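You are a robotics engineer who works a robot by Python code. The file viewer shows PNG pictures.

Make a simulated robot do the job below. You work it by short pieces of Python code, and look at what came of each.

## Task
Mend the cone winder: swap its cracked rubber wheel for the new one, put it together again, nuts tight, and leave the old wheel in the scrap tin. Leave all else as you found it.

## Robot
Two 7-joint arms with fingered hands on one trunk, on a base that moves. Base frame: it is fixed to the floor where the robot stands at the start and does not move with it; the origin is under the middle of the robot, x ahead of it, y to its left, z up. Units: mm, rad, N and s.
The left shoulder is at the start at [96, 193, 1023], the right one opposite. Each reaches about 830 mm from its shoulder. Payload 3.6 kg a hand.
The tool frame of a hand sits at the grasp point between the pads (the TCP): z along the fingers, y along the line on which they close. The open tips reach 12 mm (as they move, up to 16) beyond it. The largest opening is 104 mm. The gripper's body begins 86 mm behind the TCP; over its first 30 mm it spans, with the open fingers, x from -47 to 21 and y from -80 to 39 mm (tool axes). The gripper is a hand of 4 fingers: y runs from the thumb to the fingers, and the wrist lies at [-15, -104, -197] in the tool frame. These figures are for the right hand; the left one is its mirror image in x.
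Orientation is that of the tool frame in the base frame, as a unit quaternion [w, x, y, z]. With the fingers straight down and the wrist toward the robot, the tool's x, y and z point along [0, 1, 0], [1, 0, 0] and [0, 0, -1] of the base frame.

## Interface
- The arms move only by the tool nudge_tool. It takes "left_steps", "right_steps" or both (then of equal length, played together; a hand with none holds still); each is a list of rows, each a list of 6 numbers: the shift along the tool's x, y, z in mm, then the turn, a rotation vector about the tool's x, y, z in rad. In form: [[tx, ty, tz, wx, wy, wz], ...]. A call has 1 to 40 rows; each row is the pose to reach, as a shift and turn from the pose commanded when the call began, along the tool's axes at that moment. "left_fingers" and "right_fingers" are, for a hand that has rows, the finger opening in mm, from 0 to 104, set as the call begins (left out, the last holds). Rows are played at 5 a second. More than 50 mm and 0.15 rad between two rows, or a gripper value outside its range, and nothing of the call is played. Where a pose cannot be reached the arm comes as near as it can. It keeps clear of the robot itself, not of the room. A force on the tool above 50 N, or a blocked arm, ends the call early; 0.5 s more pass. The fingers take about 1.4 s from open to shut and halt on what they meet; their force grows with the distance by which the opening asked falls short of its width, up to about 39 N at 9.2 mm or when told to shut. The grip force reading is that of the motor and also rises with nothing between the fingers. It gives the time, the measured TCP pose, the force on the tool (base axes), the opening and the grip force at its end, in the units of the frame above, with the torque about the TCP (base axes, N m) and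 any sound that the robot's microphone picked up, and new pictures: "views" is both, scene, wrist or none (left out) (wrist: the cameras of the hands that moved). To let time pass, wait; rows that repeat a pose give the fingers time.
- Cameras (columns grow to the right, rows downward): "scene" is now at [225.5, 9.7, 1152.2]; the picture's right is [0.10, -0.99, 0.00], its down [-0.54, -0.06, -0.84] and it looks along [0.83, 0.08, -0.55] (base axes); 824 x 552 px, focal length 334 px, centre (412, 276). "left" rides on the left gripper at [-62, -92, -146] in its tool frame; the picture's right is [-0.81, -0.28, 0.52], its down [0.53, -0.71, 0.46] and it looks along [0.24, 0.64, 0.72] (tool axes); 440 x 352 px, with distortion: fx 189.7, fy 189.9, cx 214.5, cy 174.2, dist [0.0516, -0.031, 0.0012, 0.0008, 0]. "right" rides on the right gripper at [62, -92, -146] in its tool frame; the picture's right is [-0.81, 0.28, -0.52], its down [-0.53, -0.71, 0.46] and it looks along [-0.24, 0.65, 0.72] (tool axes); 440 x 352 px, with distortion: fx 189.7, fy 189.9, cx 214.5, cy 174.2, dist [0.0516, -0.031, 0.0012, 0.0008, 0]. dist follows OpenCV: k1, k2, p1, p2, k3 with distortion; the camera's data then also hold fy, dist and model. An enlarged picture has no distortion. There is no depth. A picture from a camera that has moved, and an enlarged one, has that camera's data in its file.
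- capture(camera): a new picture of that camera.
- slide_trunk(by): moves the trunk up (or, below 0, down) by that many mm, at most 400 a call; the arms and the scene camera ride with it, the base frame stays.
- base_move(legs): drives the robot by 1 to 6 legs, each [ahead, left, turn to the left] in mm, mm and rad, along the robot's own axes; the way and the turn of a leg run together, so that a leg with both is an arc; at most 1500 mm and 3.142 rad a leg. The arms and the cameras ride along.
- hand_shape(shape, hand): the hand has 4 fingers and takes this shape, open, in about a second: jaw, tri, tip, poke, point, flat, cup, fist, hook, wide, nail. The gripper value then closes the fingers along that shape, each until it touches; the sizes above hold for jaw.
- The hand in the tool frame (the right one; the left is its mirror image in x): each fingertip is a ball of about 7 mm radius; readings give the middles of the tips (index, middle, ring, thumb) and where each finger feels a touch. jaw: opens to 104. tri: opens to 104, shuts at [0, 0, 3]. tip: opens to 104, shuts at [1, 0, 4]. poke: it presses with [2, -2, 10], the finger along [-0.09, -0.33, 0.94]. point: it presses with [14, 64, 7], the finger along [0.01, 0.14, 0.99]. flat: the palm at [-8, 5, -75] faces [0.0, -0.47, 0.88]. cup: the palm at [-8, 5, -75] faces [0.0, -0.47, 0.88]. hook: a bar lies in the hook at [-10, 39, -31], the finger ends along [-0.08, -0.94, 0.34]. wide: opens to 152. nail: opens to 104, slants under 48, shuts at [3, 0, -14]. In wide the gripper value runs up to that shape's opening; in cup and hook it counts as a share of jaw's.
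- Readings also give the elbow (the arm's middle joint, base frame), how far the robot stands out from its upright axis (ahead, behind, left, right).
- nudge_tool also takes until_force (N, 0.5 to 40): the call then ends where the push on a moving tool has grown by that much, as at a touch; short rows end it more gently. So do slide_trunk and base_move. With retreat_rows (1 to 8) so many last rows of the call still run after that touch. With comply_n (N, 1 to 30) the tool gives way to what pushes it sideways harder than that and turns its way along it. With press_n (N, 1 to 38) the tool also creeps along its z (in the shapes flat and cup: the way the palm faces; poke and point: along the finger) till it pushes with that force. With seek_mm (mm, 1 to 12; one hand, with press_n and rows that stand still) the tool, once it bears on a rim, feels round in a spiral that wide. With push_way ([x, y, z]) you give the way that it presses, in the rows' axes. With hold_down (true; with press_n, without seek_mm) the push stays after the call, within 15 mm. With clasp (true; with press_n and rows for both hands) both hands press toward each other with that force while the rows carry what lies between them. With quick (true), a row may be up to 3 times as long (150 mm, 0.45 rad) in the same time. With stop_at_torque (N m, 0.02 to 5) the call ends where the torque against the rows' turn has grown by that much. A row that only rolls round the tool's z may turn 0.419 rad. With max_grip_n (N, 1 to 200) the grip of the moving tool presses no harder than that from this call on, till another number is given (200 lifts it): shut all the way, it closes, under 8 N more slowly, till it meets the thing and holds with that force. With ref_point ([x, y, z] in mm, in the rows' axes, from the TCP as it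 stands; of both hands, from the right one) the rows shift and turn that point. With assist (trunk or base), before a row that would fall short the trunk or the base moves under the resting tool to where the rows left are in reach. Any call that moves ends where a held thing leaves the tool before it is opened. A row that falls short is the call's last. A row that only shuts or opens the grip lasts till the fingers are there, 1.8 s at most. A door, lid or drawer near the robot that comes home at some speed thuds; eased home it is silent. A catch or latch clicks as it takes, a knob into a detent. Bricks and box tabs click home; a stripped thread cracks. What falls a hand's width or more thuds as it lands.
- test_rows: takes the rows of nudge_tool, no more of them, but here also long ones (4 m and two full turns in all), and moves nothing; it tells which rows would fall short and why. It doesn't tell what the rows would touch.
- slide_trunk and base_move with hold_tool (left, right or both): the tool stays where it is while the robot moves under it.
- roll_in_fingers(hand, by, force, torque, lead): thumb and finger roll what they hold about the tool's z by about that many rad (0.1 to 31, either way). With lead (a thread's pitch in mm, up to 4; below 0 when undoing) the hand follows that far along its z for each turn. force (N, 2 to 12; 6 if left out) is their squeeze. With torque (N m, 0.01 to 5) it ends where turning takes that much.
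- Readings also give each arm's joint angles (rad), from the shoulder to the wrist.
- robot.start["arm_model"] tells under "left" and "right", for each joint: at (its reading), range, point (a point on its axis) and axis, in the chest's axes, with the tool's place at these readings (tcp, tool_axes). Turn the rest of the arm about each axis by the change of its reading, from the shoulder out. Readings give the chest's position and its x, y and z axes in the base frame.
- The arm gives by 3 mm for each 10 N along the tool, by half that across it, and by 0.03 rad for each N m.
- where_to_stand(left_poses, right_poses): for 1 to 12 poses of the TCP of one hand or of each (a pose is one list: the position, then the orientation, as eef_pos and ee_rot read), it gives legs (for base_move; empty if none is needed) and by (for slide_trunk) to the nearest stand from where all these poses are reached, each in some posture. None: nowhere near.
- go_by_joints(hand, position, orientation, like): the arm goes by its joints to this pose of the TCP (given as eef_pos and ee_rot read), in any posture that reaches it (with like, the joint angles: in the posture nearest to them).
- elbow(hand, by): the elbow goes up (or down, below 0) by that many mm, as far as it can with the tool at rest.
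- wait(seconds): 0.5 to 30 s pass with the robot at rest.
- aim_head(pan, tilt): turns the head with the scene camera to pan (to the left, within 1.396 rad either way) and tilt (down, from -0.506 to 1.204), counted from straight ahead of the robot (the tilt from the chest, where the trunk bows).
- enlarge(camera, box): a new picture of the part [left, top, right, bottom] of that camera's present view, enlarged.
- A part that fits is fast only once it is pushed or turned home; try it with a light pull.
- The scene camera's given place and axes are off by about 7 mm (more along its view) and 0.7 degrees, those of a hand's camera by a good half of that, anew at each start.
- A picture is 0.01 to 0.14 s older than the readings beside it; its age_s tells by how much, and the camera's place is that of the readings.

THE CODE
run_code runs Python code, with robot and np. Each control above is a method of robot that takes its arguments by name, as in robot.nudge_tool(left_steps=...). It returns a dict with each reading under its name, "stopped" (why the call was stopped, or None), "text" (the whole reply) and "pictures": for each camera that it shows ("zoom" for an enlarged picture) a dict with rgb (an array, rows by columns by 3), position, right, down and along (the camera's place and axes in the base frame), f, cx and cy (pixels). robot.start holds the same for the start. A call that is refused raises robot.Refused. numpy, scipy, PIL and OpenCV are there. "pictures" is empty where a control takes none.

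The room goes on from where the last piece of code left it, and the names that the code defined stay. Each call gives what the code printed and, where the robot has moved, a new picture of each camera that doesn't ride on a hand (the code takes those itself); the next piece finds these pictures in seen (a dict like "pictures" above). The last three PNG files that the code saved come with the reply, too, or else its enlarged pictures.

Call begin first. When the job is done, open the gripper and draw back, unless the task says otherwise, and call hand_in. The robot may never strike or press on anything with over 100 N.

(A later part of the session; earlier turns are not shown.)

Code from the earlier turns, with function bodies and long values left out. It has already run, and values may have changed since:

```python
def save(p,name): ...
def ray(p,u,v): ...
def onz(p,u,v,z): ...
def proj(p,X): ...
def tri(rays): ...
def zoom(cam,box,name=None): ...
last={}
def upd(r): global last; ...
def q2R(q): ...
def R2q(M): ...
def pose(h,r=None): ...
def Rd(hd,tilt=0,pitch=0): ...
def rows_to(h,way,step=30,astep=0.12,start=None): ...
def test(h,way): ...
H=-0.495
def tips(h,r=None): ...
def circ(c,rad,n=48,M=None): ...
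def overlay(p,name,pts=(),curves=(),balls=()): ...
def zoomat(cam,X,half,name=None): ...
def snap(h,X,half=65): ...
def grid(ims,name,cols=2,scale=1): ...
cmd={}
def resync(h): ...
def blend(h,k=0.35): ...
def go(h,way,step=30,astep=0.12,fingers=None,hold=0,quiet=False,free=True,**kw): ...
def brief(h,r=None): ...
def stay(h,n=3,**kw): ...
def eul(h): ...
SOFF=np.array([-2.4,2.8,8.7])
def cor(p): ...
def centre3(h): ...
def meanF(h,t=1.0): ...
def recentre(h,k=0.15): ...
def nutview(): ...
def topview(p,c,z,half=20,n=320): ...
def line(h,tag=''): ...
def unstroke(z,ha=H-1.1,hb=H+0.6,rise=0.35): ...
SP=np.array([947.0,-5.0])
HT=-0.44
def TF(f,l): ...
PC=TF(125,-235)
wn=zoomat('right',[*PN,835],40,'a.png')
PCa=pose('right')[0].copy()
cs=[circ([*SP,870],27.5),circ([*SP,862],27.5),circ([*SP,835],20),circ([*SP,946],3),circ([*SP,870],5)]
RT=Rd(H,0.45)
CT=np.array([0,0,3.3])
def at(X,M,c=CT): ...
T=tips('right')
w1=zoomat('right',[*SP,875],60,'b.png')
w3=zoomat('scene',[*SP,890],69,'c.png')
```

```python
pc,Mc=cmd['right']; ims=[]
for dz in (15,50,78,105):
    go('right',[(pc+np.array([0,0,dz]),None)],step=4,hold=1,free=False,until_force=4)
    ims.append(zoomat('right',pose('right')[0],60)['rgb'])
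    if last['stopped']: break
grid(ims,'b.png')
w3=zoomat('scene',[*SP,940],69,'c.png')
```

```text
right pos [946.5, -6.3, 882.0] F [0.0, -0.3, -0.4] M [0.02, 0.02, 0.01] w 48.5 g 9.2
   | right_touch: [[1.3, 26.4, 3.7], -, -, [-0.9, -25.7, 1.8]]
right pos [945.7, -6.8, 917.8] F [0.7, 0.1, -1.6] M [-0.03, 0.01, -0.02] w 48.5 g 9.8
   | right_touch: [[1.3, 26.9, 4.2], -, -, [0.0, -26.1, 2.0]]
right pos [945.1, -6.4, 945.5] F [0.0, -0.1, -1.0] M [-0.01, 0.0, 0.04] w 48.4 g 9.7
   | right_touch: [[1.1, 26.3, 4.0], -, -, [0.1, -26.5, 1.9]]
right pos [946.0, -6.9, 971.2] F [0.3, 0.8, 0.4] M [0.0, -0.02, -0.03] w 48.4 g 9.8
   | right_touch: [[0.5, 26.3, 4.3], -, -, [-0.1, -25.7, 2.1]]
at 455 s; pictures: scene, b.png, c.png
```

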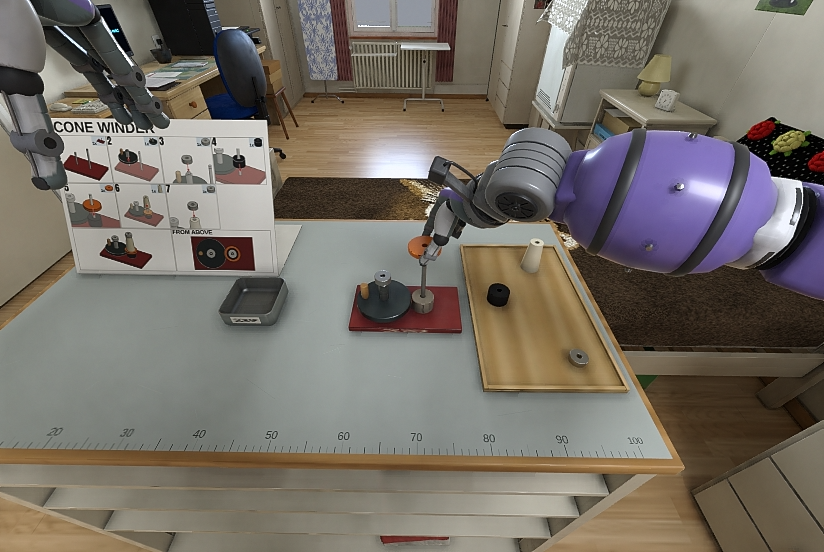

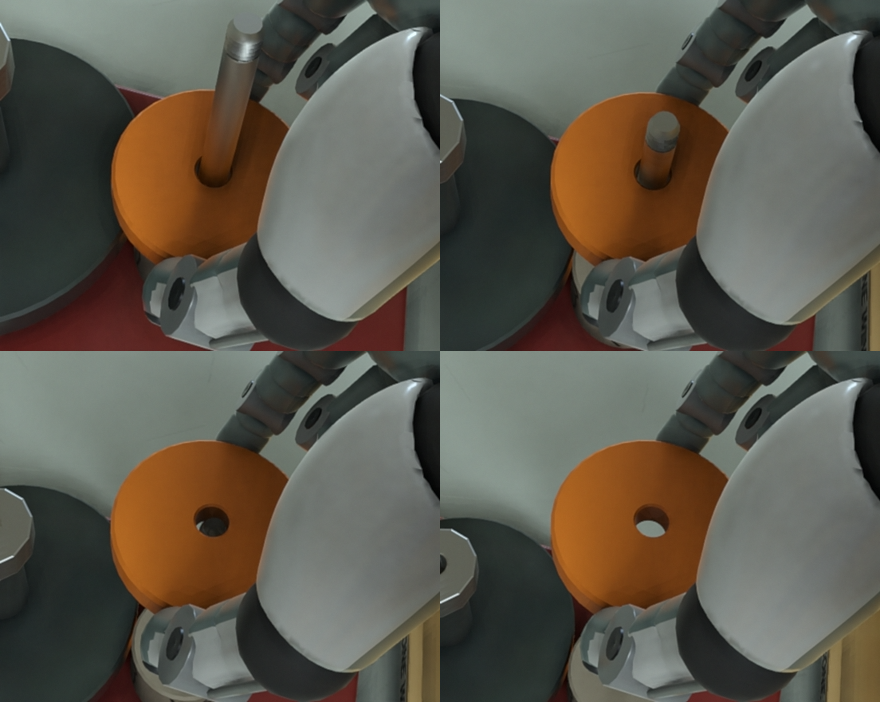

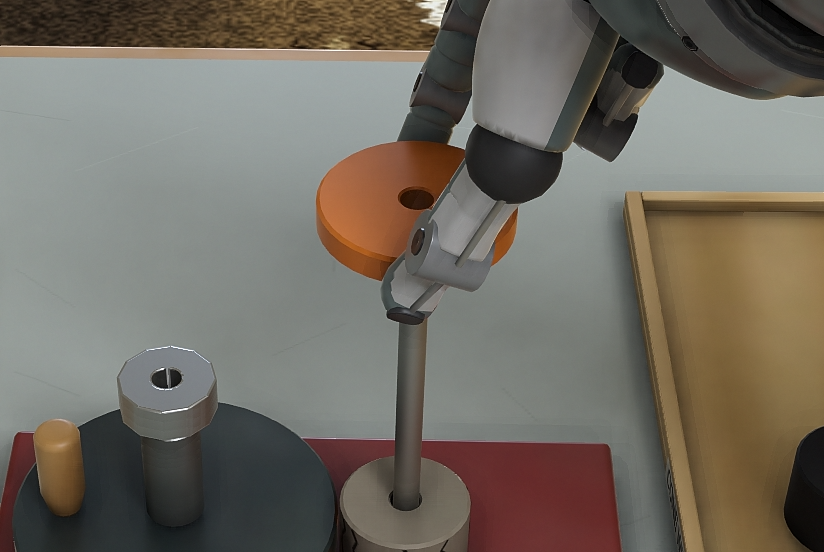

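```python
disc_ref=(zoomat('right',pose('right')[0],60),pose('right'),cmd['right'])
print(onz(wn,241,170,841))
PN2=np.array([740.6,-183.8])
test('right',[at([*PN2,980],RT),at([*PN2,845],RT)])
go('right',[at([*SP,990],RT),at([*PN2,990],RT),at([*PN2,875],RT)],step=20,hold=2)
w1=zoomat('right',pose('right')[0],60,'a.png')
w3=zoomat('scene',[*PN2,850],69,'b.png')
print(last['right_joint angles'],last['right_elbow'])
```

```text
[ 740.588 -185.724  841.   ]
every row is in reach
right fingertips at the last pose, as now bent (base frame): [[770.0, -197.0, 846.0], [723.0, -213.0, 898.0], [713.0, -228.0, 898.0], [713.0, -168.0, 846.0]]
right pos [740.5, -186.8, 879.5] F [0.0, 0.2, -0.7] M [-0.02, -0.03, 0.0] w 47.9 g 8.9
   | right_touch: [[0.2, 27.5, 4.2], -, -, [0.6, -25.9, 2.3]]
[1.686, 1.391, -1.607, 1.969, -2.023, 0.49, -2.142] [330.4, -246.4, 1148.1]
at 460 s; pictures: scene, a.png, b.png
```

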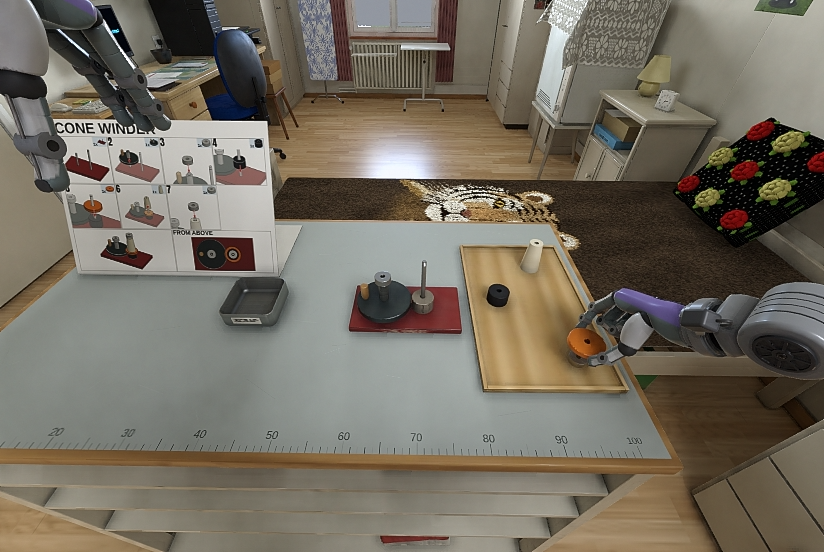

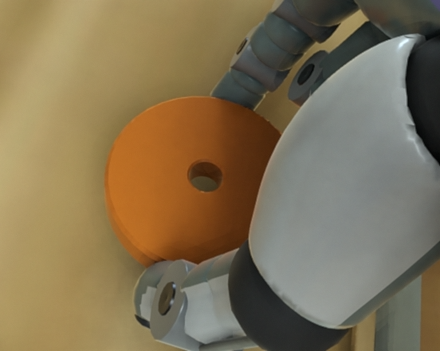

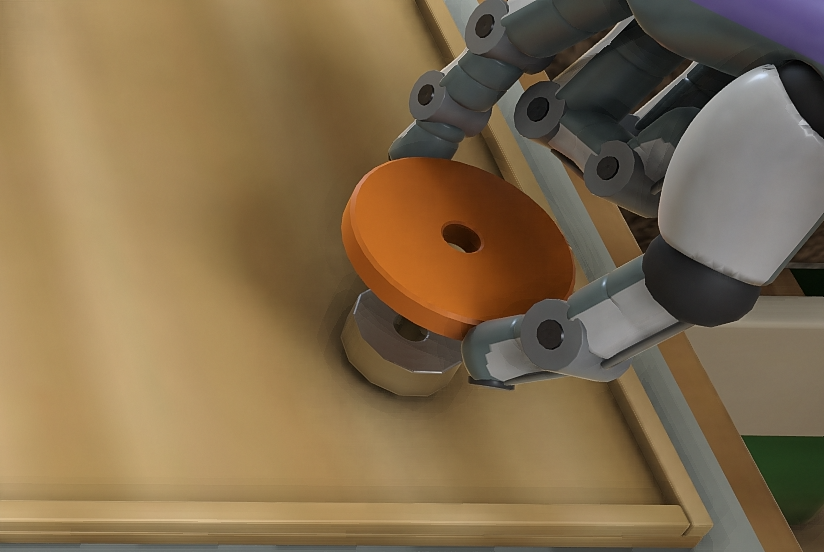

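```python
go('right',[at([*PN2,838],RT)],step=2,until_force=2.5)
PDa=pose('right'); print(tips('right'))
if last['right_eef_pos'][2]<851:
    stay('right',4,fingers=72,free=False)
    w3=zoomat('scene',[*PN2,850],69,'b.png')
    go('right',[at([*PN2,900],RT)],step=10,hold=1)
    wd=zoomat('right',[*PN2,850],60,'a.png')
```

```text
right pos [740.4, -184.9, 848.1] F [1.0, -0.7, 1.2] M [0.01, -0.01, -0.02] w 47.3 g 7.4
   | right_touch: [[0.7, 27.2, 5.0], -, -, [-1.3, -26.3, 2.9]]
   | stopped in row 18 (right hand): the force on the tool changed by as much as was asked; the commanded pose now lies on the row's line, as far along as the tool got
[[ 769.17  -199.173  843.822]
 [ 722.363 -213.614  897.046]
 [ 712.229 -228.436  896.284]
 [ 712.284 -167.927  845.458]]
right pos [739.2, -184.0, 847.4] F [0.4, 0.5, -0.3] M [-0.02, 0.01, -0.04] w 74.4 g 0.0
right pos [740.3, -184.7, 902.5] F [-0.1, 0.3, -0.5] M [0.02, 0.02, 0.01] w 74.4 g 0.1
at 468 s; pictures: scene, b.png, a.png
```

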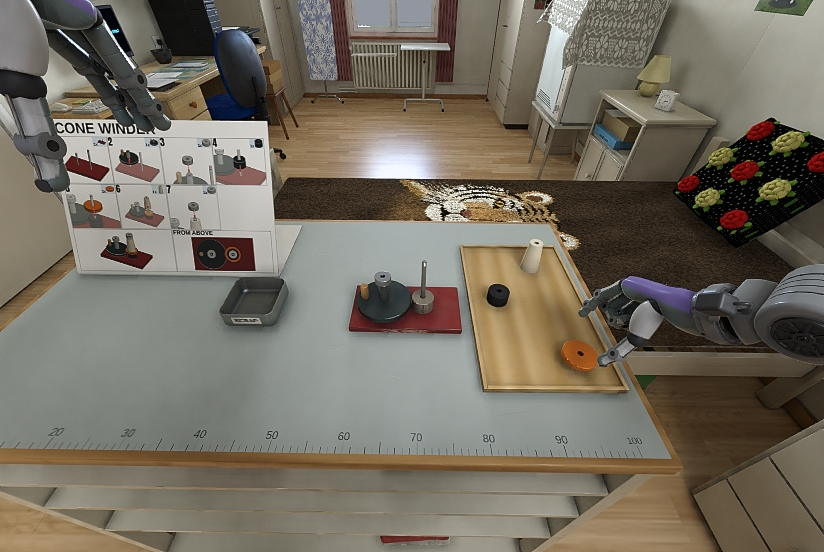

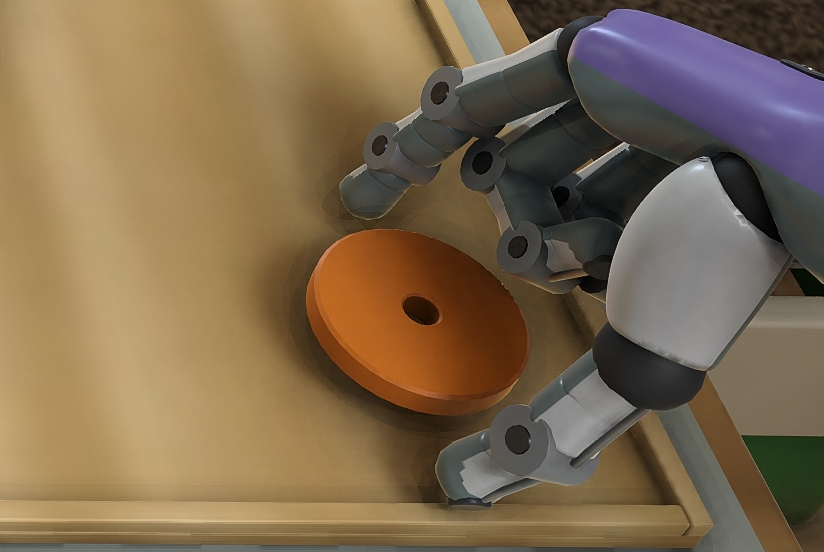

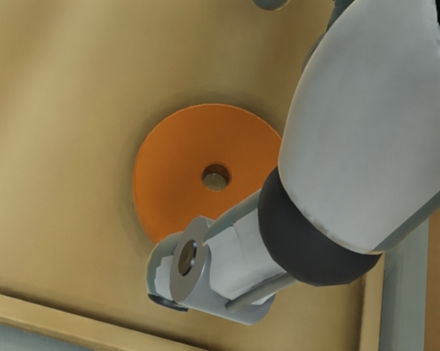

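```python
go('right',[at([*PN2,990],RT),at([*SP,990],RT)],step=30,hold=2,fingers=60)
zt=zoom('scene',[185,245,325,339],'a.png')
go('right',[at([*SP,900],RT)],step=6,until_force=3)
if not last['stopped']:
    go('right',[at([*SP,854],RT)],step=4,hold=2,until_force=3)
print(tips('right'))
if not last['stopped']:
    stay('right',6,fingers=30,free=False,max_grip_n=10)
    print(last['right_fingertips'])
w1=zoomat('right',[*SP,865],60,'b.png')
w3=zoomat('scene',[*SP,890],69,'c.png')
```

```text
right pos [946.7, -6.8, 991.7] F [0.2, 0.1, -0.7] M [0.02, 0.01, 0.03] w 59.9 g 0.1
right pos [944.7, -4.9, 901.9] F [-0.3, -0.7, -1.0] M [0.02, 0.0, -0.02] w 59.9 g 0.1
right pos [945.1, -6.3, 858.0] F [0.3, -0.2, 0.1] M [0.02, -0.02, 0.01] w 59.9 g 0.0
[[978.84  -22.757 854.262]
 [928.034 -29.573 895.805]
 [917.113 -44.349 897.085]
 [913.003  12.543 855.578]]
right pos [945.1, -6.5, 857.9] F [0.5, 0.5, 0.5] M [0.0, -0.01, 0.02] w 35.9 g 10.4
   | right_touch: [[1.0, 19.8, 3.3], -, -, [-1.4, -20.5, 2.8]]
[[0.9, 23.8, 4.2], [-9.2, -2.8, -58.2], [-24.6, -4.8, -64.8], [-0.4, -24.9, 2.0]]
at 480 s; pictures: scene, a.png, b.png, c.png
```

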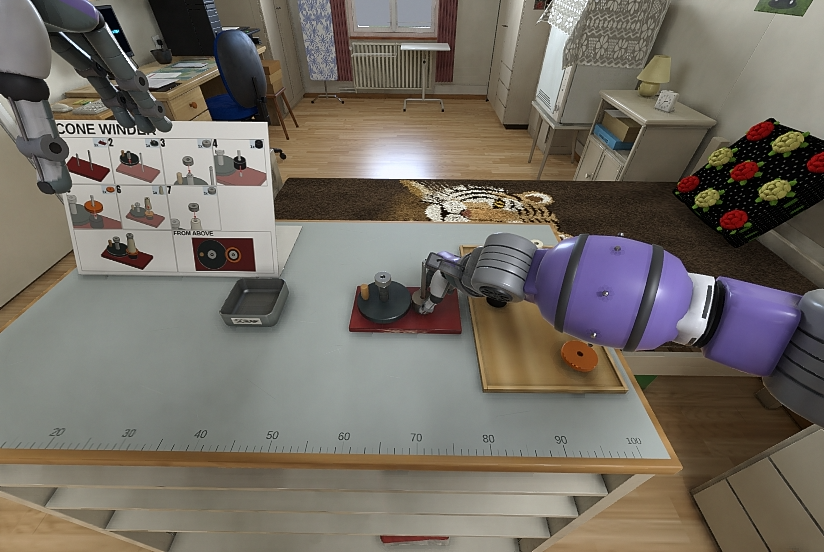

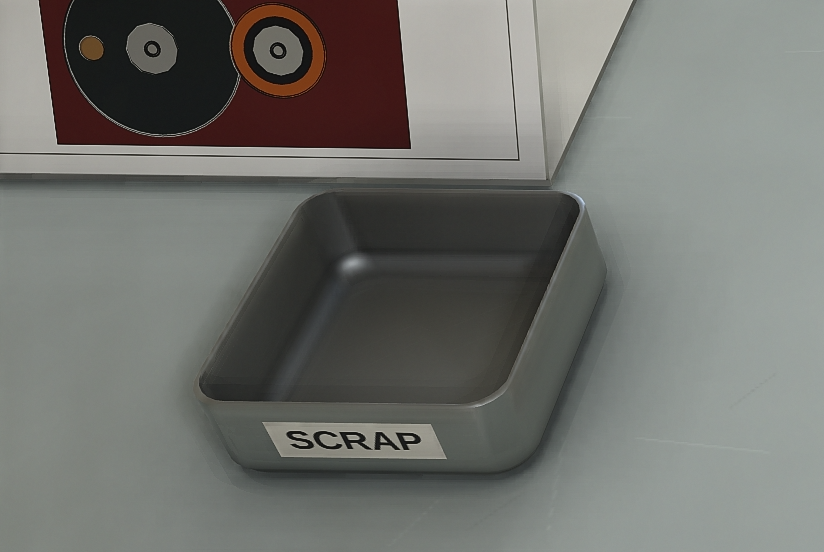

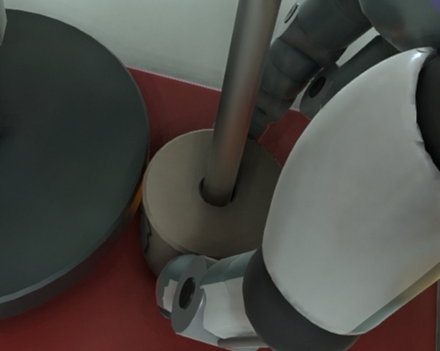

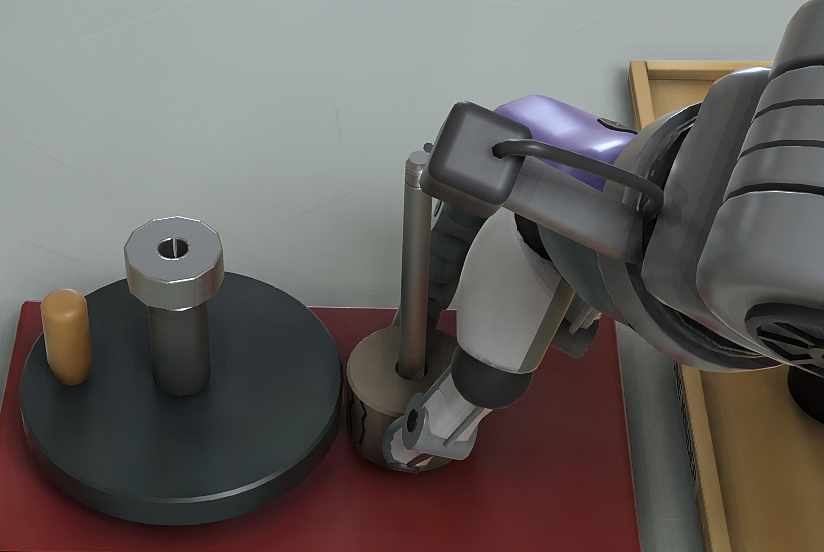

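```python
pc,Mc=cmd['right']; ims=[]
for dz in (15,60,95,130):
    go('right',[(pc+np.array([0,0,dz]),None)],step=4,hold=1,free=False,until_force=5)
    ims.append(zoomat('right',pose('right')[0],60)['rgb'])
    if last['stopped']: break
grid(ims,'b.png')
q=cor(zt)
for zz in (847,852,857):
    C=[onz(q,u,v,zz) for u,v in [(183,403),(500,405),(594,192),(309,190)]]
    print(zz,np.array(C)[:,:2].ravel(),np.mean(C,0),[np.linalg.norm(C[i]-C[i-1]) for i in range(4)])
print('front bottom',onz(q,380,473,822),'front top',onz(q,345,404,852),'sheet foot',onz(q,548,181,822),onz(q,200,176,822))
print(q['position'],q['along'])
```

```text
right pos [944.7, -6.6, 871.9] F [0.2, 0.2, -0.6] M [0.03, 0.0, 0.02] w 35.9 g 9.5
   | right_touch: [[0.6, 20.4, 3.9], -, -, [-1.4, -19.7, 2.0]]
right pos [945.5, -6.3, 917.2] F [-0.1, 1.4, -0.4] M [0.0, -0.03, -0.02] w 35.1 g 9.7
   | right_touch: [[0.8, 20.0, 3.3], -, -, [-1.1, -20.7, 1.9]]
right pos [947.2, -6.4, 951.1] F [0.4, 0.0, -1.2] M [-0.02, 0.0, -0.04] w 35.3 g 10.1
   | right_touch: [[1.3, 20.2, 4.1], -, -, [-0.7, -18.7, 1.4]]
right pos [946.4, -5.6, 987.4] F [1.5, -0.6, -0.2] M [0.0, 0.01, 0.0] w 35.3 g 9.8
   | right_touch: [[1.7, 20.3, 4.1], -, -, [-0.9, -20.3, 3.5]]
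847 [1068.245  348.693 1027.217  260.682 1112.574  219.063 1153.94   307.332] [1090.494  283.943  847.   ] [np.float64(95.1542089589049), np.float64(97.10374968354274), np.float64(94.96247895221958), np.float64(97.48134179800819)]
852 [1062.743  346.975 1022.163  259.927 1106.587  218.763 1147.501  306.067] [1084.749  282.933  852.   ] [np.float64(94.11381743300397), np.float64(96.04204238326334), np.float64(93.92418375265456), np.float64(96.41550600314693)]
857 [1057.241  345.257 1017.11   259.172 1100.6    218.463 1141.062  304.802] [1079.003  281.923  857.   ] [np.float64(93.07342590710307), np.float64(94.98033508298411), np.float64(92.88588855308942), np.float64(95.34967020828583)]
front bottom [1039.202  302.118  822.   ] front top [1042.004  302.467  852.   ] sheet foot [1155.359  234.743  822.   ] [1210.466  349.112  822.   ]
[ 565.   191.6 1304.3] [ 0.666 -0.304 -0.681]
at 489 s; pictures: scene, b.png
```

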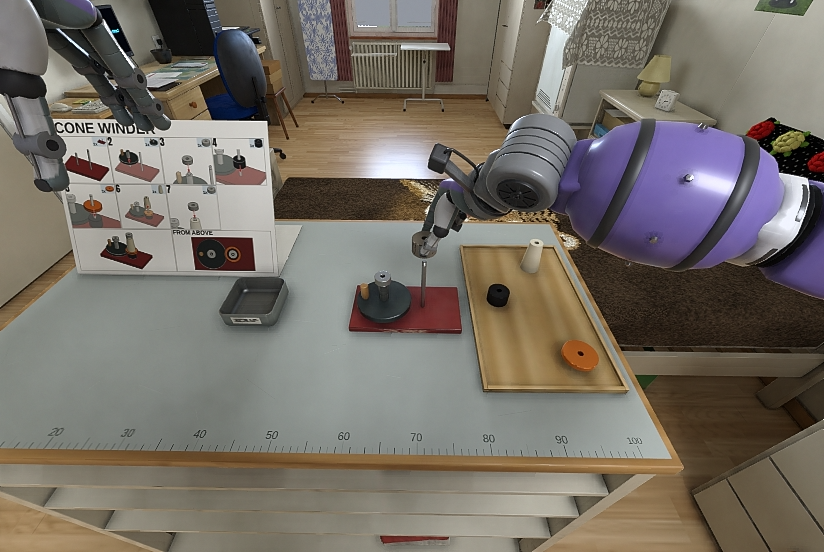

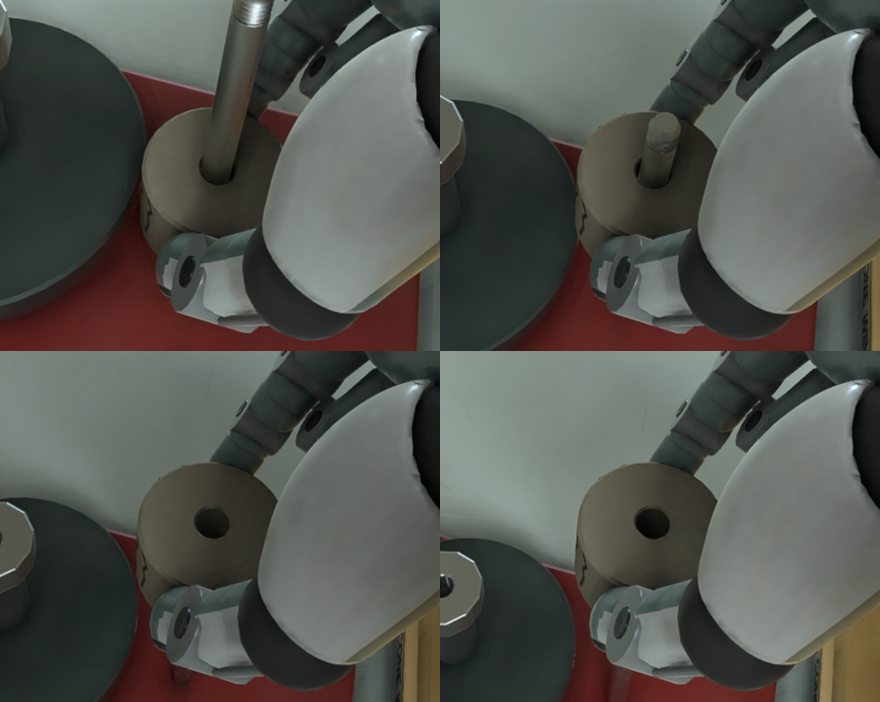

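```python
resync('left'); pl,Ml=cmd['left']
tl=pl+np.array([-np.sin(HT),np.cos(HT),0])*200-np.array([np.cos(HT),np.sin(HT),0])*40
test('left',[(tl,Ml)])
go('left',[(tl,Ml)],hold=1)
TIN=np.array([1083,283.])
for dh in (0,-0.5,0.5):
    test('right',[at([*TIN,990],Rd(H+dh,0.45)),at([*TIN,843],Rd(H+dh,0.45))])
```

```text
every row is in reach
left fingertips at the last pose, as now bent (base frame): [[1012.0, 465.0, 1191.0], [1020.0, 480.0, 1190.0], [1028.0, 495.0, 1194.0], [908.0, 519.0, 1192.0]]
left pos [963.4, 494.3, 1192.3] F [-0.1, -0.7, 1.0] M [-0.03, 0.0, 0.02] w 103.3 g 0.0
   | right_touch: [[1.1, 19.8, 3.8], -, -, [-1.1, -20.2, 2.3]]
right hand would fall short: row 2, 3 (row 2: joint 2 at its end (1 is at the shoulder); short by 5.0 mm and 0.0 rad; the last pose is in reach with the trunk moved by -100.0 mm; with assist the robot looks for a place from which the rows are in reach)
right fingertips at the last pose, as now bent (base frame): [[1105.0, 272.0, 841.0], [1065.0, 252.0, 894.0], [1055.0, 238.0, 892.0], [1061.0, 294.0, 842.0]]
right hand would fall short: row 2, 3 (row 2: joint 2 at its end (1 is at the shoulder); short by 45.0 mm and 0.07 rad; no clear posture reaches the last pose from here; it does with the base 71.0 mm ahead and 71.0 to the left; with assist the robot looks for a place from which the rows are in reach)
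right fingertips at the last pose, as now bent (base frame): [[1097.0, 262.0, 841.0], [1053.0, 265.0, 894.0], [1037.0, 257.0, 892.0], [1069.0, 303.0, 842.0]]
right hand would fall short: row 2, 3 (row 2: joint 2 at its end (1 is at the shoulder); short by 11.0 mm and 0.017 rad; the last pose is in reach with the trunk moved by -100.0 mm; with assist the robot looks for a place from which the rows are in reach)
right fingertips at the last pose, as now bent (base frame): [[1107.0, 283.0, 841.0], [1081.0, 247.0, 894.0], [1079.0, 230.0, 892.0], [1058.0, 282.0, 842.0]]
at 491 s; pictures: scene
```

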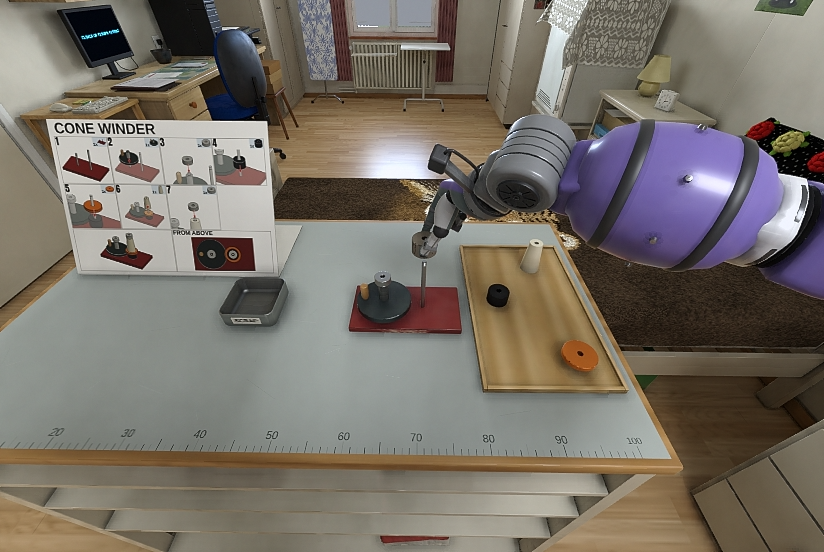

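```python
for dh,tl_ in ((0.2,0.45),(0.35,0.45),(0.2,0.55),(0.7,0.45)):
    print(dh,tl_); test('right',[at([*TIN,960],Rd(H+dh,tl_)),at([*TIN,843],Rd(H+dh,tl_))])
ps=[list(map(float,at([*TIN,z],Rd(H,0.45))[0]))+R2q(Rd(H,0.45)) for z in (960,838)]
print(robot.where_to_stand(right_poses=ps)['text'])
```

```text
0.2 0.45
right hand would fall short: row 3 (row 3: joint 2 at its end (1 is at the shoulder); short by 114.0 mm and 0.0 rad; the last pose is in reach with the trunk moved by -100.0 mm; with assist the robot looks for a place from which the rows are in reach)
right fingertips at the last pose, as now bent (base frame): [[1106.0, 276.0, 841.0], [1071.0, 249.0, 894.0], [1064.0, 233.0, 892.0], [1059.0, 289.0, 842.0]]
0.35 0.45
right hand would fall short: row 2, 3 (row 2: joint 2 at its end (1 is at the shoulder); short by 4.0 mm and 0.0 rad; the last pose is in reach with the trunk moved by -100.0 mm; with assist the robot looks for a place from which the rows are in reach)
right fingertips at the last pose, as now bent (base frame): [[1107.0, 280.0, 841.0], [1076.0, 248.0, 893.0], [1072.0, 231.0, 892.0], [1058.0, 285.0, 842.0]]
0.2 0.55
right hand would fall short: row 3 (row 3: joint 2 at its end (1 is at the shoulder); short by 38.0 mm and 0.0 rad; the last pose is in reach with the trunk moved by -50.0 mm; with assist the robot looks for a place from which the rows are in reach)
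right fingertips at the last pose, as now bent (base frame): [[1106.0, 276.0, 841.0], [1069.0, 244.0, 890.0], [1063.0, 229.0, 887.0], [1059.0, 289.0, 842.0]]
0.7 0.45
right hand would fall short: row 2, 3 (row 2: joint 2 at its end (1 is at the shoulder); short by 33.0 mm and 0.07 rad; the last pose is in reach with the trunk moved by -250.0 mm; with assist the robot looks for a place from which the rows are in reach)
right fingertips at the last pose, as now bent (base frame): [[1106.0, 288.0, 841.0], [1088.0, 247.0, 893.0], [1090.0, 230.0, 892.0], [1059.0, 277.0, 842.0]]
legs: [[0.0, 75.0, 0.0], [0.0, 0.0, 0.262]]
by: -100.0
at 491 s; pictures: scene
```

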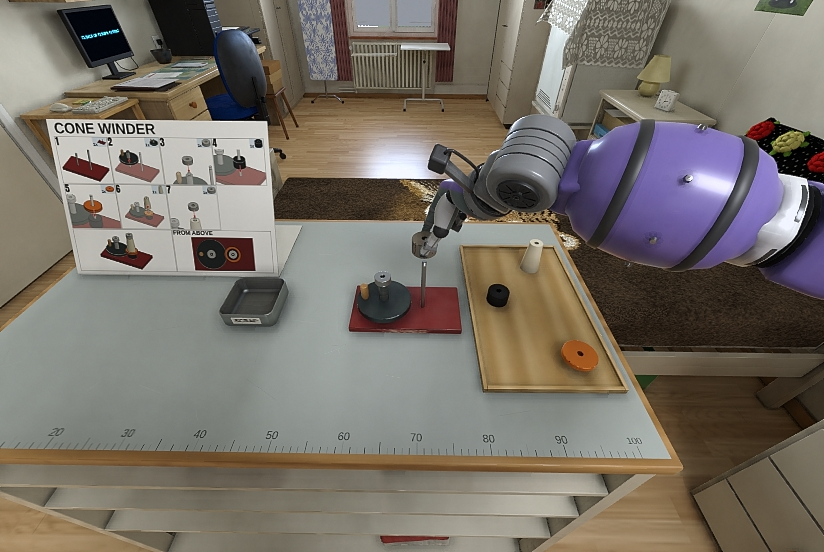

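```python
s=robot.start['pictures']['scene']
print('left cabinet foot',onz(s,190,291,0),onz(s,0,383,0), last['left_elbow'],last['stands out'])
go('right',[at([*SP,1030],RT)],hold=1)
r=upd(robot.aim_head(pan=1.1,tilt=0.6)); save(r['pictures']['scene'],'a.png')
r=upd(robot.aim_head(pan=0,tilt=0.75))
```

```text
left cabinet foot [1688.105 1477.153    0.   ] [ 980.491 1840.397    0.   ] [698.5, 681.9, 1197.7] [655.0, 260.0, 564.0, 420.0]
right pos [947.8, -5.1, 1033.5] F [-0.2, 0.7, -0.7] M [0.01, 0.0, -0.03] w 35.3 g 9.9
   | right_touch: [[0.6, 19.7, 3.6], -, -, [0.1, -19.8, 3.0]]
at 495 s; pictures: scene, a.png
```

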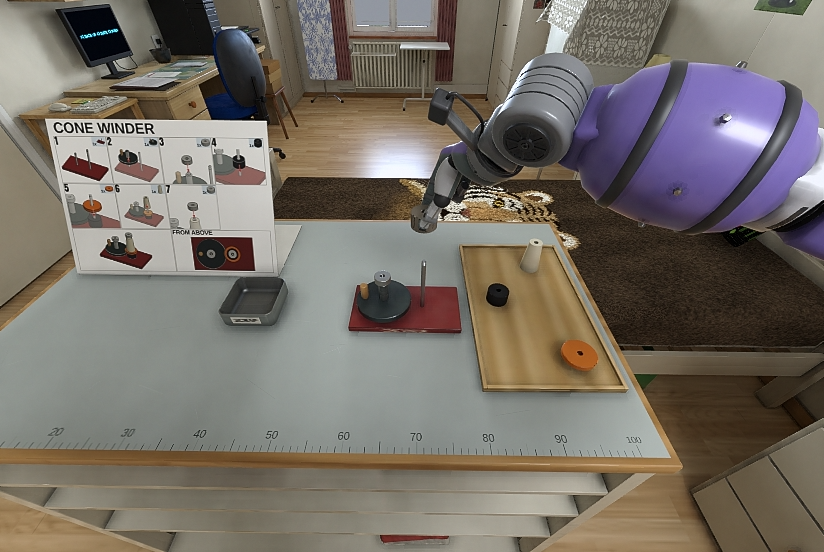

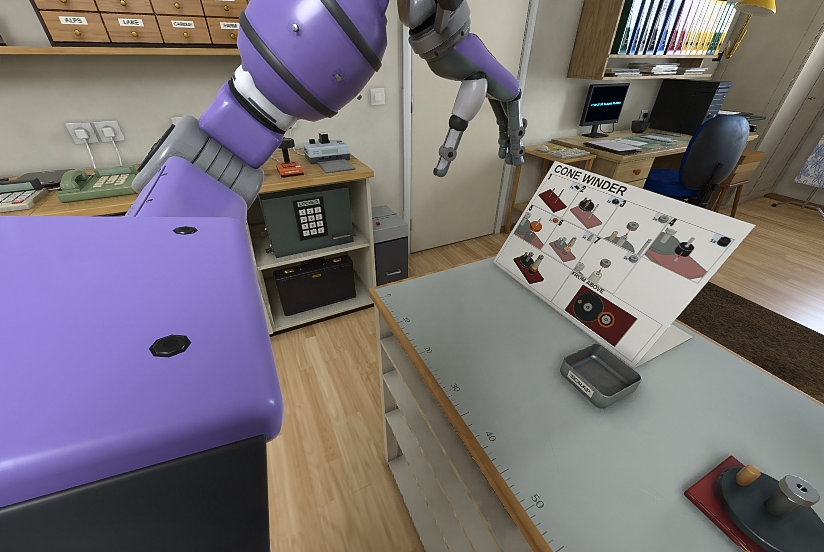

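```python
r=upd(robot.base_move(legs=[[0,200,0]])); brief('right'); print(r['robot x, y, heading']); resync('right'); resync('left')
RT2=Rd(H-0.3,0.45)
test('right',[at([*TIN,960],RT2),at([*TIN,843],RT2)])
```

```text
right pos [1030.6, 175.3, 1034.0] F [0.0, 0.1, -1.0] M [0.0, 0.0, -0.03] w 34.6 g 9.8
   | right_touch: [[1.1, 19.8, 4.1], -, -, [-1.4, -19.1, 2.3]]
[488.2, 441.6, -0.426]
every row is in reach
right fingertips at the last pose, as now bent (base frame): [[1100.0, 268.0, 842.0], [1056.0, 261.0, 895.0], [1042.0, 250.0, 893.0], [1064.0, 301.0, 842.0]]
at 498 s; pictures: scene
```

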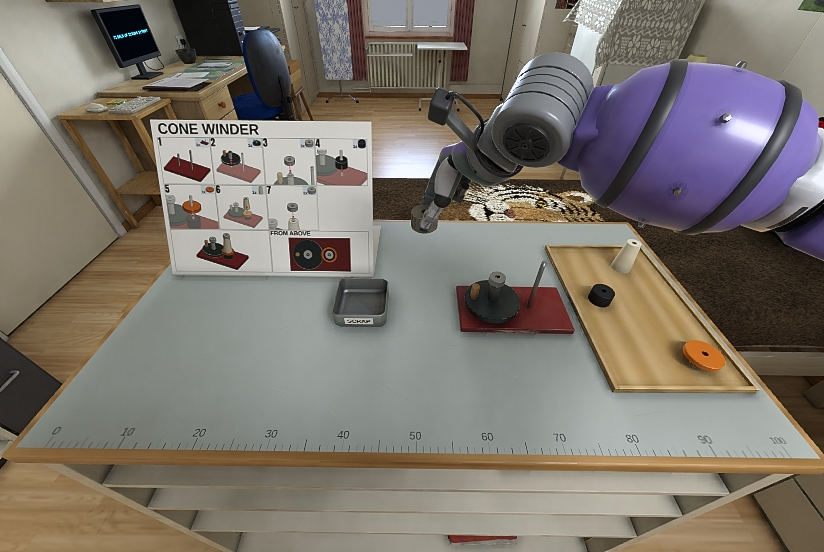

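```python
go('right',[at([*TIN,990],RT2),at([*TIN,890],RT2)],step=20,hold=2)
n_=np.array([np.cos(HT),np.sin(HT),0]); l_=np.array([-np.sin(HT),np.cos(HT),0])
sq=np.array([np.array([*TIN,853])+47*(a*n_+b*l_) for a,b in [(1,1),(1,-1),(-1,-1),(-1,1),(1,1)]])
w1=zoomat('right',[*TIN,853],110); overlay(w1,'a.png',curves=[sq])
w3=zoomat('scene',[*TIN,870],80); overlay(cor(w3),'b.png',curves=[sq],balls=[tips('right')[0],tips('right')[3]])
print(last['right_elbow'])
```

```text
right pos [1080.6, 281.0, 893.3] F [1.1, 0.4, -1.3] M [-0.06, -0.01, 0.0] w 34.9 g 9.9
   | right_touch: [[1.4, 20.1, 3.8], -, -, [-0.4, -19.0, 2.4]]
[729.5, 89.9, 1102.0]
at 501 s; pictures: scene, a.png, b.png
```

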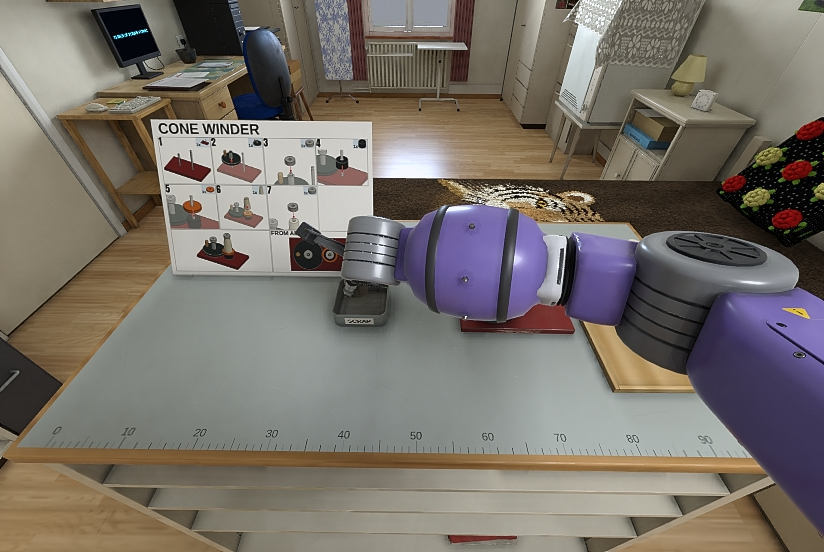

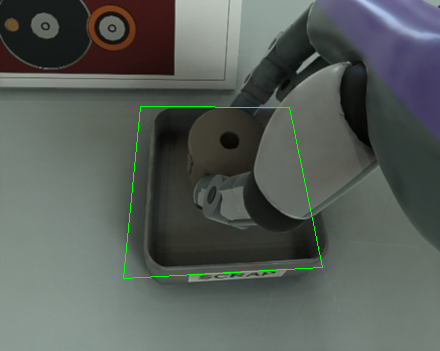

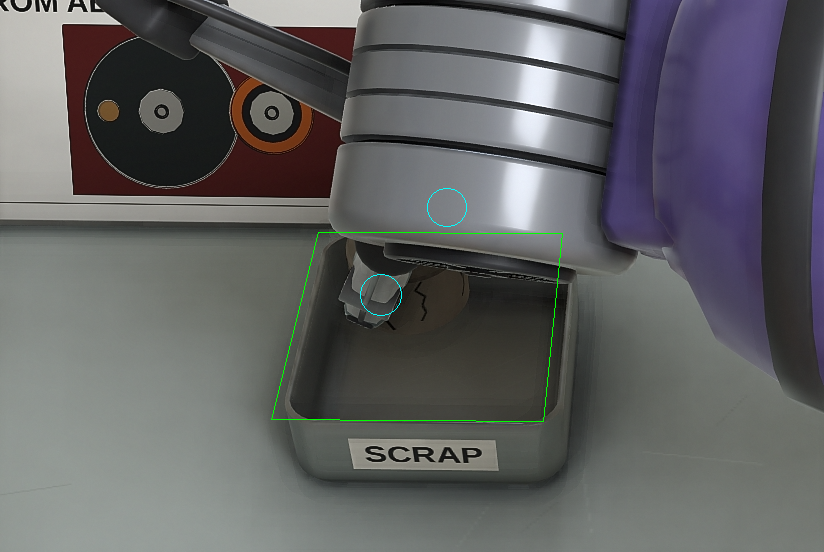

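```python
TIN2=TIN-5*l_[:2]
go('right',[at([*TIN2,880],RT2)],hold=1)
go('right',[at([*TIN2,835],RT2)],step=2,until_force=2.5)
print(tips('right'))
w1=zoomat('right',[*TIN2,843],90,'a.png')
```

```text
right pos [1079.2, 277.4, 882.8] F [0.6, -0.2, -0.5] M [-0.02, 0.02, -0.01] w 34.8 g 9.8
   | right_touch: [[1.2, 20.3, 3.4], -, -, [-1.4, -19.0, 1.8]]
right pos [1080.8, 279.8, 846.1] F [-1.0, -0.4, 1.0] M [0.01, -0.01, -0.01] w 34.9 g 10.3
   | right_touch: [[0.2, 20.5, 4.2], -, -, [-1.9, -19.7, 2.0]]
   | stopped in row 21 (right hand): the force on the tool changed by as much as was asked; the commanded pose now lies on the row's line, as far along as the tool got
[[1098.703  264.293  842.636]
 [1055.197  258.331  895.766]
 [1042.185  247.095  894.062]
 [1064.593  297.652  843.168]]
at 506 s; pictures: scene, a.png
```

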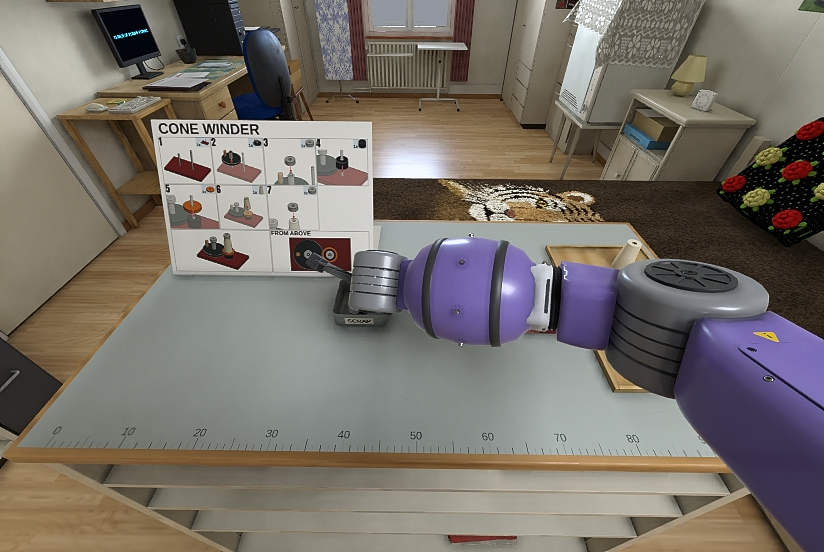

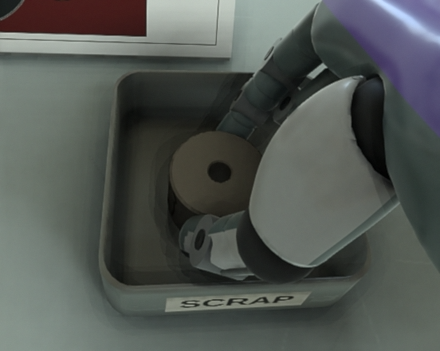

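```python
stay('right',4,fingers=46,free=False)
go('right',[at([*TIN2,900],RT2)],step=8,until_force=4)
w1=zoomat('right',[*TIN2,843],90,'a.png')
go('right',[at([*TIN2,1030],RT2),at([1030,175,1030],RT)],step=25,hold=1)
r=upd(robot.base_move(legs=[[0,-200,0]])); brief('right'); print(r['robot x, y, heading']); resync('right'); resync('left')
NW=np.array([907.07,-149.97])+SOFF[:2]
go('right',[at([*NW,1030],RT),at([*NW,900],RT)],step=25,hold=2,fingers=62)
wv=zoomat('right',[*NW,852],50); overlay(wv,'b.png',curves=[circ([*NW,854],20),circ([*NW,828],20),circ([*NW,854],5)])
w3=zoomat('scene',[*NW,860],69); overlay(cor(w3),'c.png',curves=[circ([*NW,854],20),circ([*NW,828],20)],balls=[tips('right')[0],tips('right')[3]])
```

```text
right pos [1081.1, 279.8, 845.9] F [0.4, -0.2, 0.4] M [0.02, 0.05, -0.03] w 45.8 g 0.2
   | right_touch: [-, -, -, [-6.0, -44.0, -12.1]]
right pos [1079.9, 275.4, 903.0] F [-0.3, 0.5, -0.6] M [0.0, 0.01, -0.04] w 46.3 g 0.1
right pos [1030.0, 172.7, 1032.6] F [0.2, -0.1, -0.1] M [0.03, 0.02, -0.03] w 46.6 g 0.0
right pos [946.1, -8.0, 1032.5] F [0.3, -0.1, -0.5] M [0.0, 0.0, -0.01] w 46.6 g 0.0
[405.7, 267.0, -0.433]
right pos [903.9, -147.5, 903.0] F [0.3, 0.7, 0.0] M [-0.03, 0.01, -0.07] w 60.4 g 0.1
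at 519 s; pictures: scene, a.png, b.png, c.png
```

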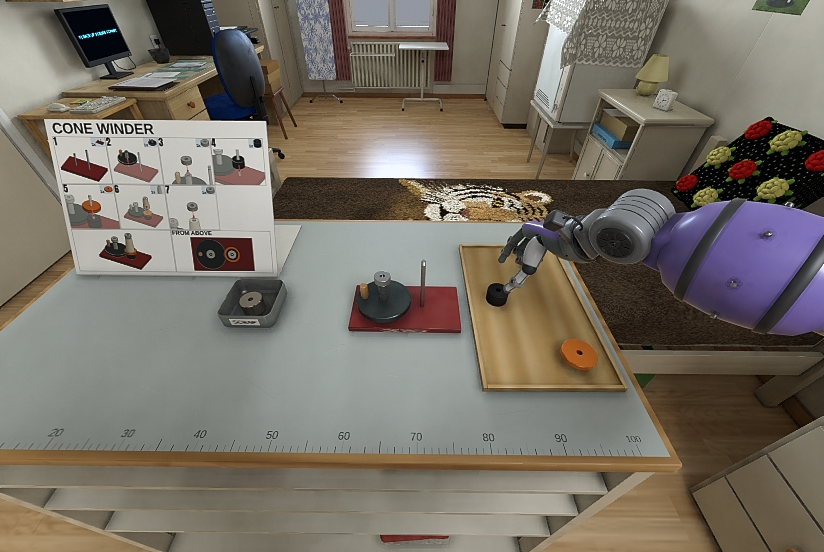

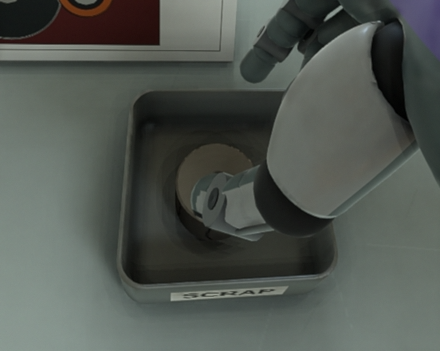

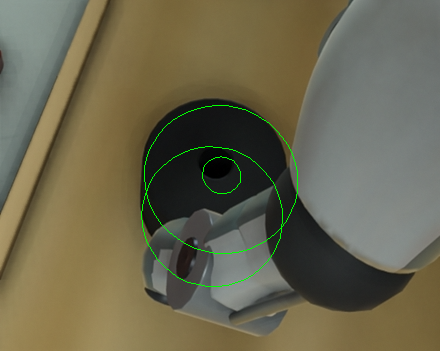

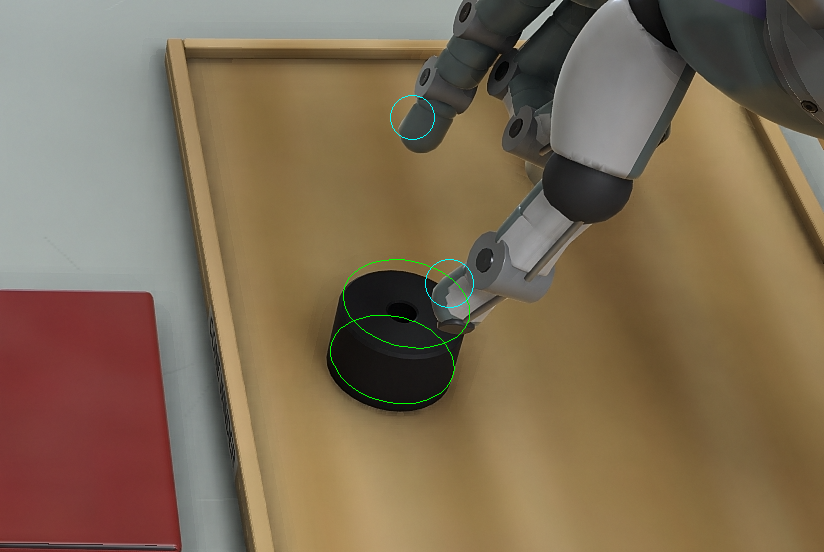

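```python
a=onz(wv,216,164,854); print(a, a[:2]-NW)
NW2=a[:2]
go('right',[at([*NW2,880],RT)],hold=1)
go('right',[at([*NW2,847],RT)],step=4,hold=2,until_force=3)
wv=zoomat('right',pose('right')[0],60,'a.png')
w3=zoomat('scene',[*NW,860],69,'b.png')
print(tips('right'))
```

```text
[ 907.891 -146.271  854.   ] [3.221 0.899]
right pos [907.3, -147.8, 881.8] F [-0.2, -0.3, -0.5] M [0.0, -0.01, -0.02] w 60.4 g 0.1
right pos [907.0, -147.8, 850.7] F [0.3, -0.6, 0.0] M [-0.01, 0.03, 0.0] w 60.4 g 0.0
[[ 941.89  -164.435  847.126]
 [ 890.061 -171.282  888.241]
 [ 878.728 -185.507  890.576]
 [ 873.807 -128.456  848.597]]
at 522 s; pictures: scene, a.png, b.png
```

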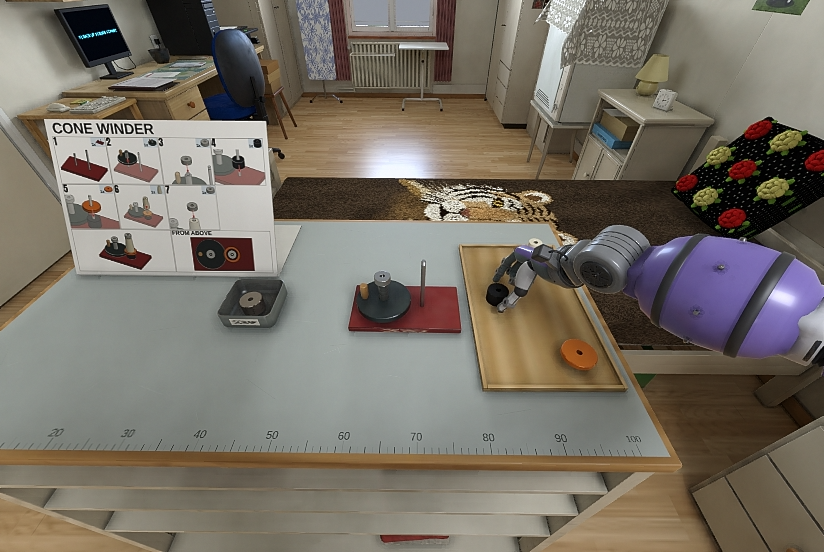

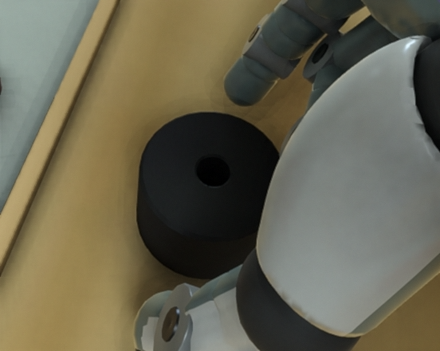

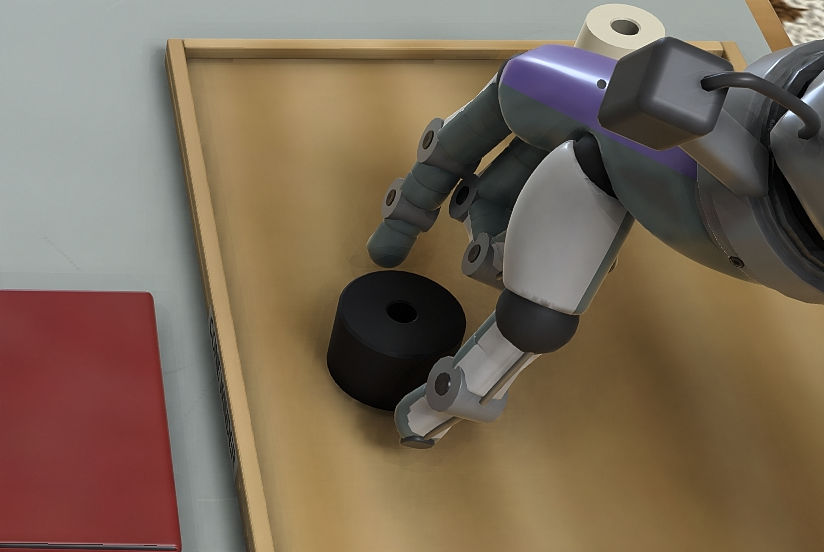

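```python
stay('right',6,fingers=30,free=False,max_grip_n=10)
go('right',[at([*NW2,880],RT)],step=6,free=False)
go('right',[at([*NW2,1010],RT),at([*SP,1010],RT)],step=20,hold=2)
wA=zoomat('right',pose('right')[0]-np.array([0,0,20]),60); overlay(wA,'a.png',curves=[circ([*SP,946],3),circ([*SP,835],4)])
pA=pose('right')
go('right',[at([*SP,975],RT)],step=8,hold=2,until_force=3)
wB=zoomat('right',pose('right')[0],60); overlay(wB,'b.png',curves=[circ([*SP,946],3),circ([*SP,835],4)])
w3=zoomat('scene',[*SP,940],69,'c.png')
```

```text
right pos [907.1, -148.0, 850.8] F [0.3, -0.2, 0.1] M [0.0, -0.02, -0.02] w 35.5 g 9.9
   | right_touch: [[1.4, 19.2, 3.5], -, -, [0.6, -19.6, 2.2]]
right pos [906.5, -148.3, 882.8] F [-0.6, 1.6, -0.3] M [0.03, -0.04, 0.02] w 35.5 g 9.9
   | right_touch: [[1.7, 18.6, 3.9], -, -, [0.0, -20.8, 2.4]]
right pos [945.4, -6.8, 1012.4] F [0.5, 0.0, -0.1] M [0.01, -0.02, -0.01] w 35.4 g 10.0
   | right_touch: [[0.6, 20.1, 4.1], -, -, [-0.2, -20.4, 3.2]]
right pos [948.1, -6.2, 978.4] F [0.1, -0.3, -0.4] M [-0.03, 0.02, -0.01] w 35.4 g 10.3
   | right_touch: [[-0.7, 20.4, 4.3], -, -, [0.4, -20.3, 3.3]]
at 531 s; pictures: scene, a.png, b.png, c.png
```

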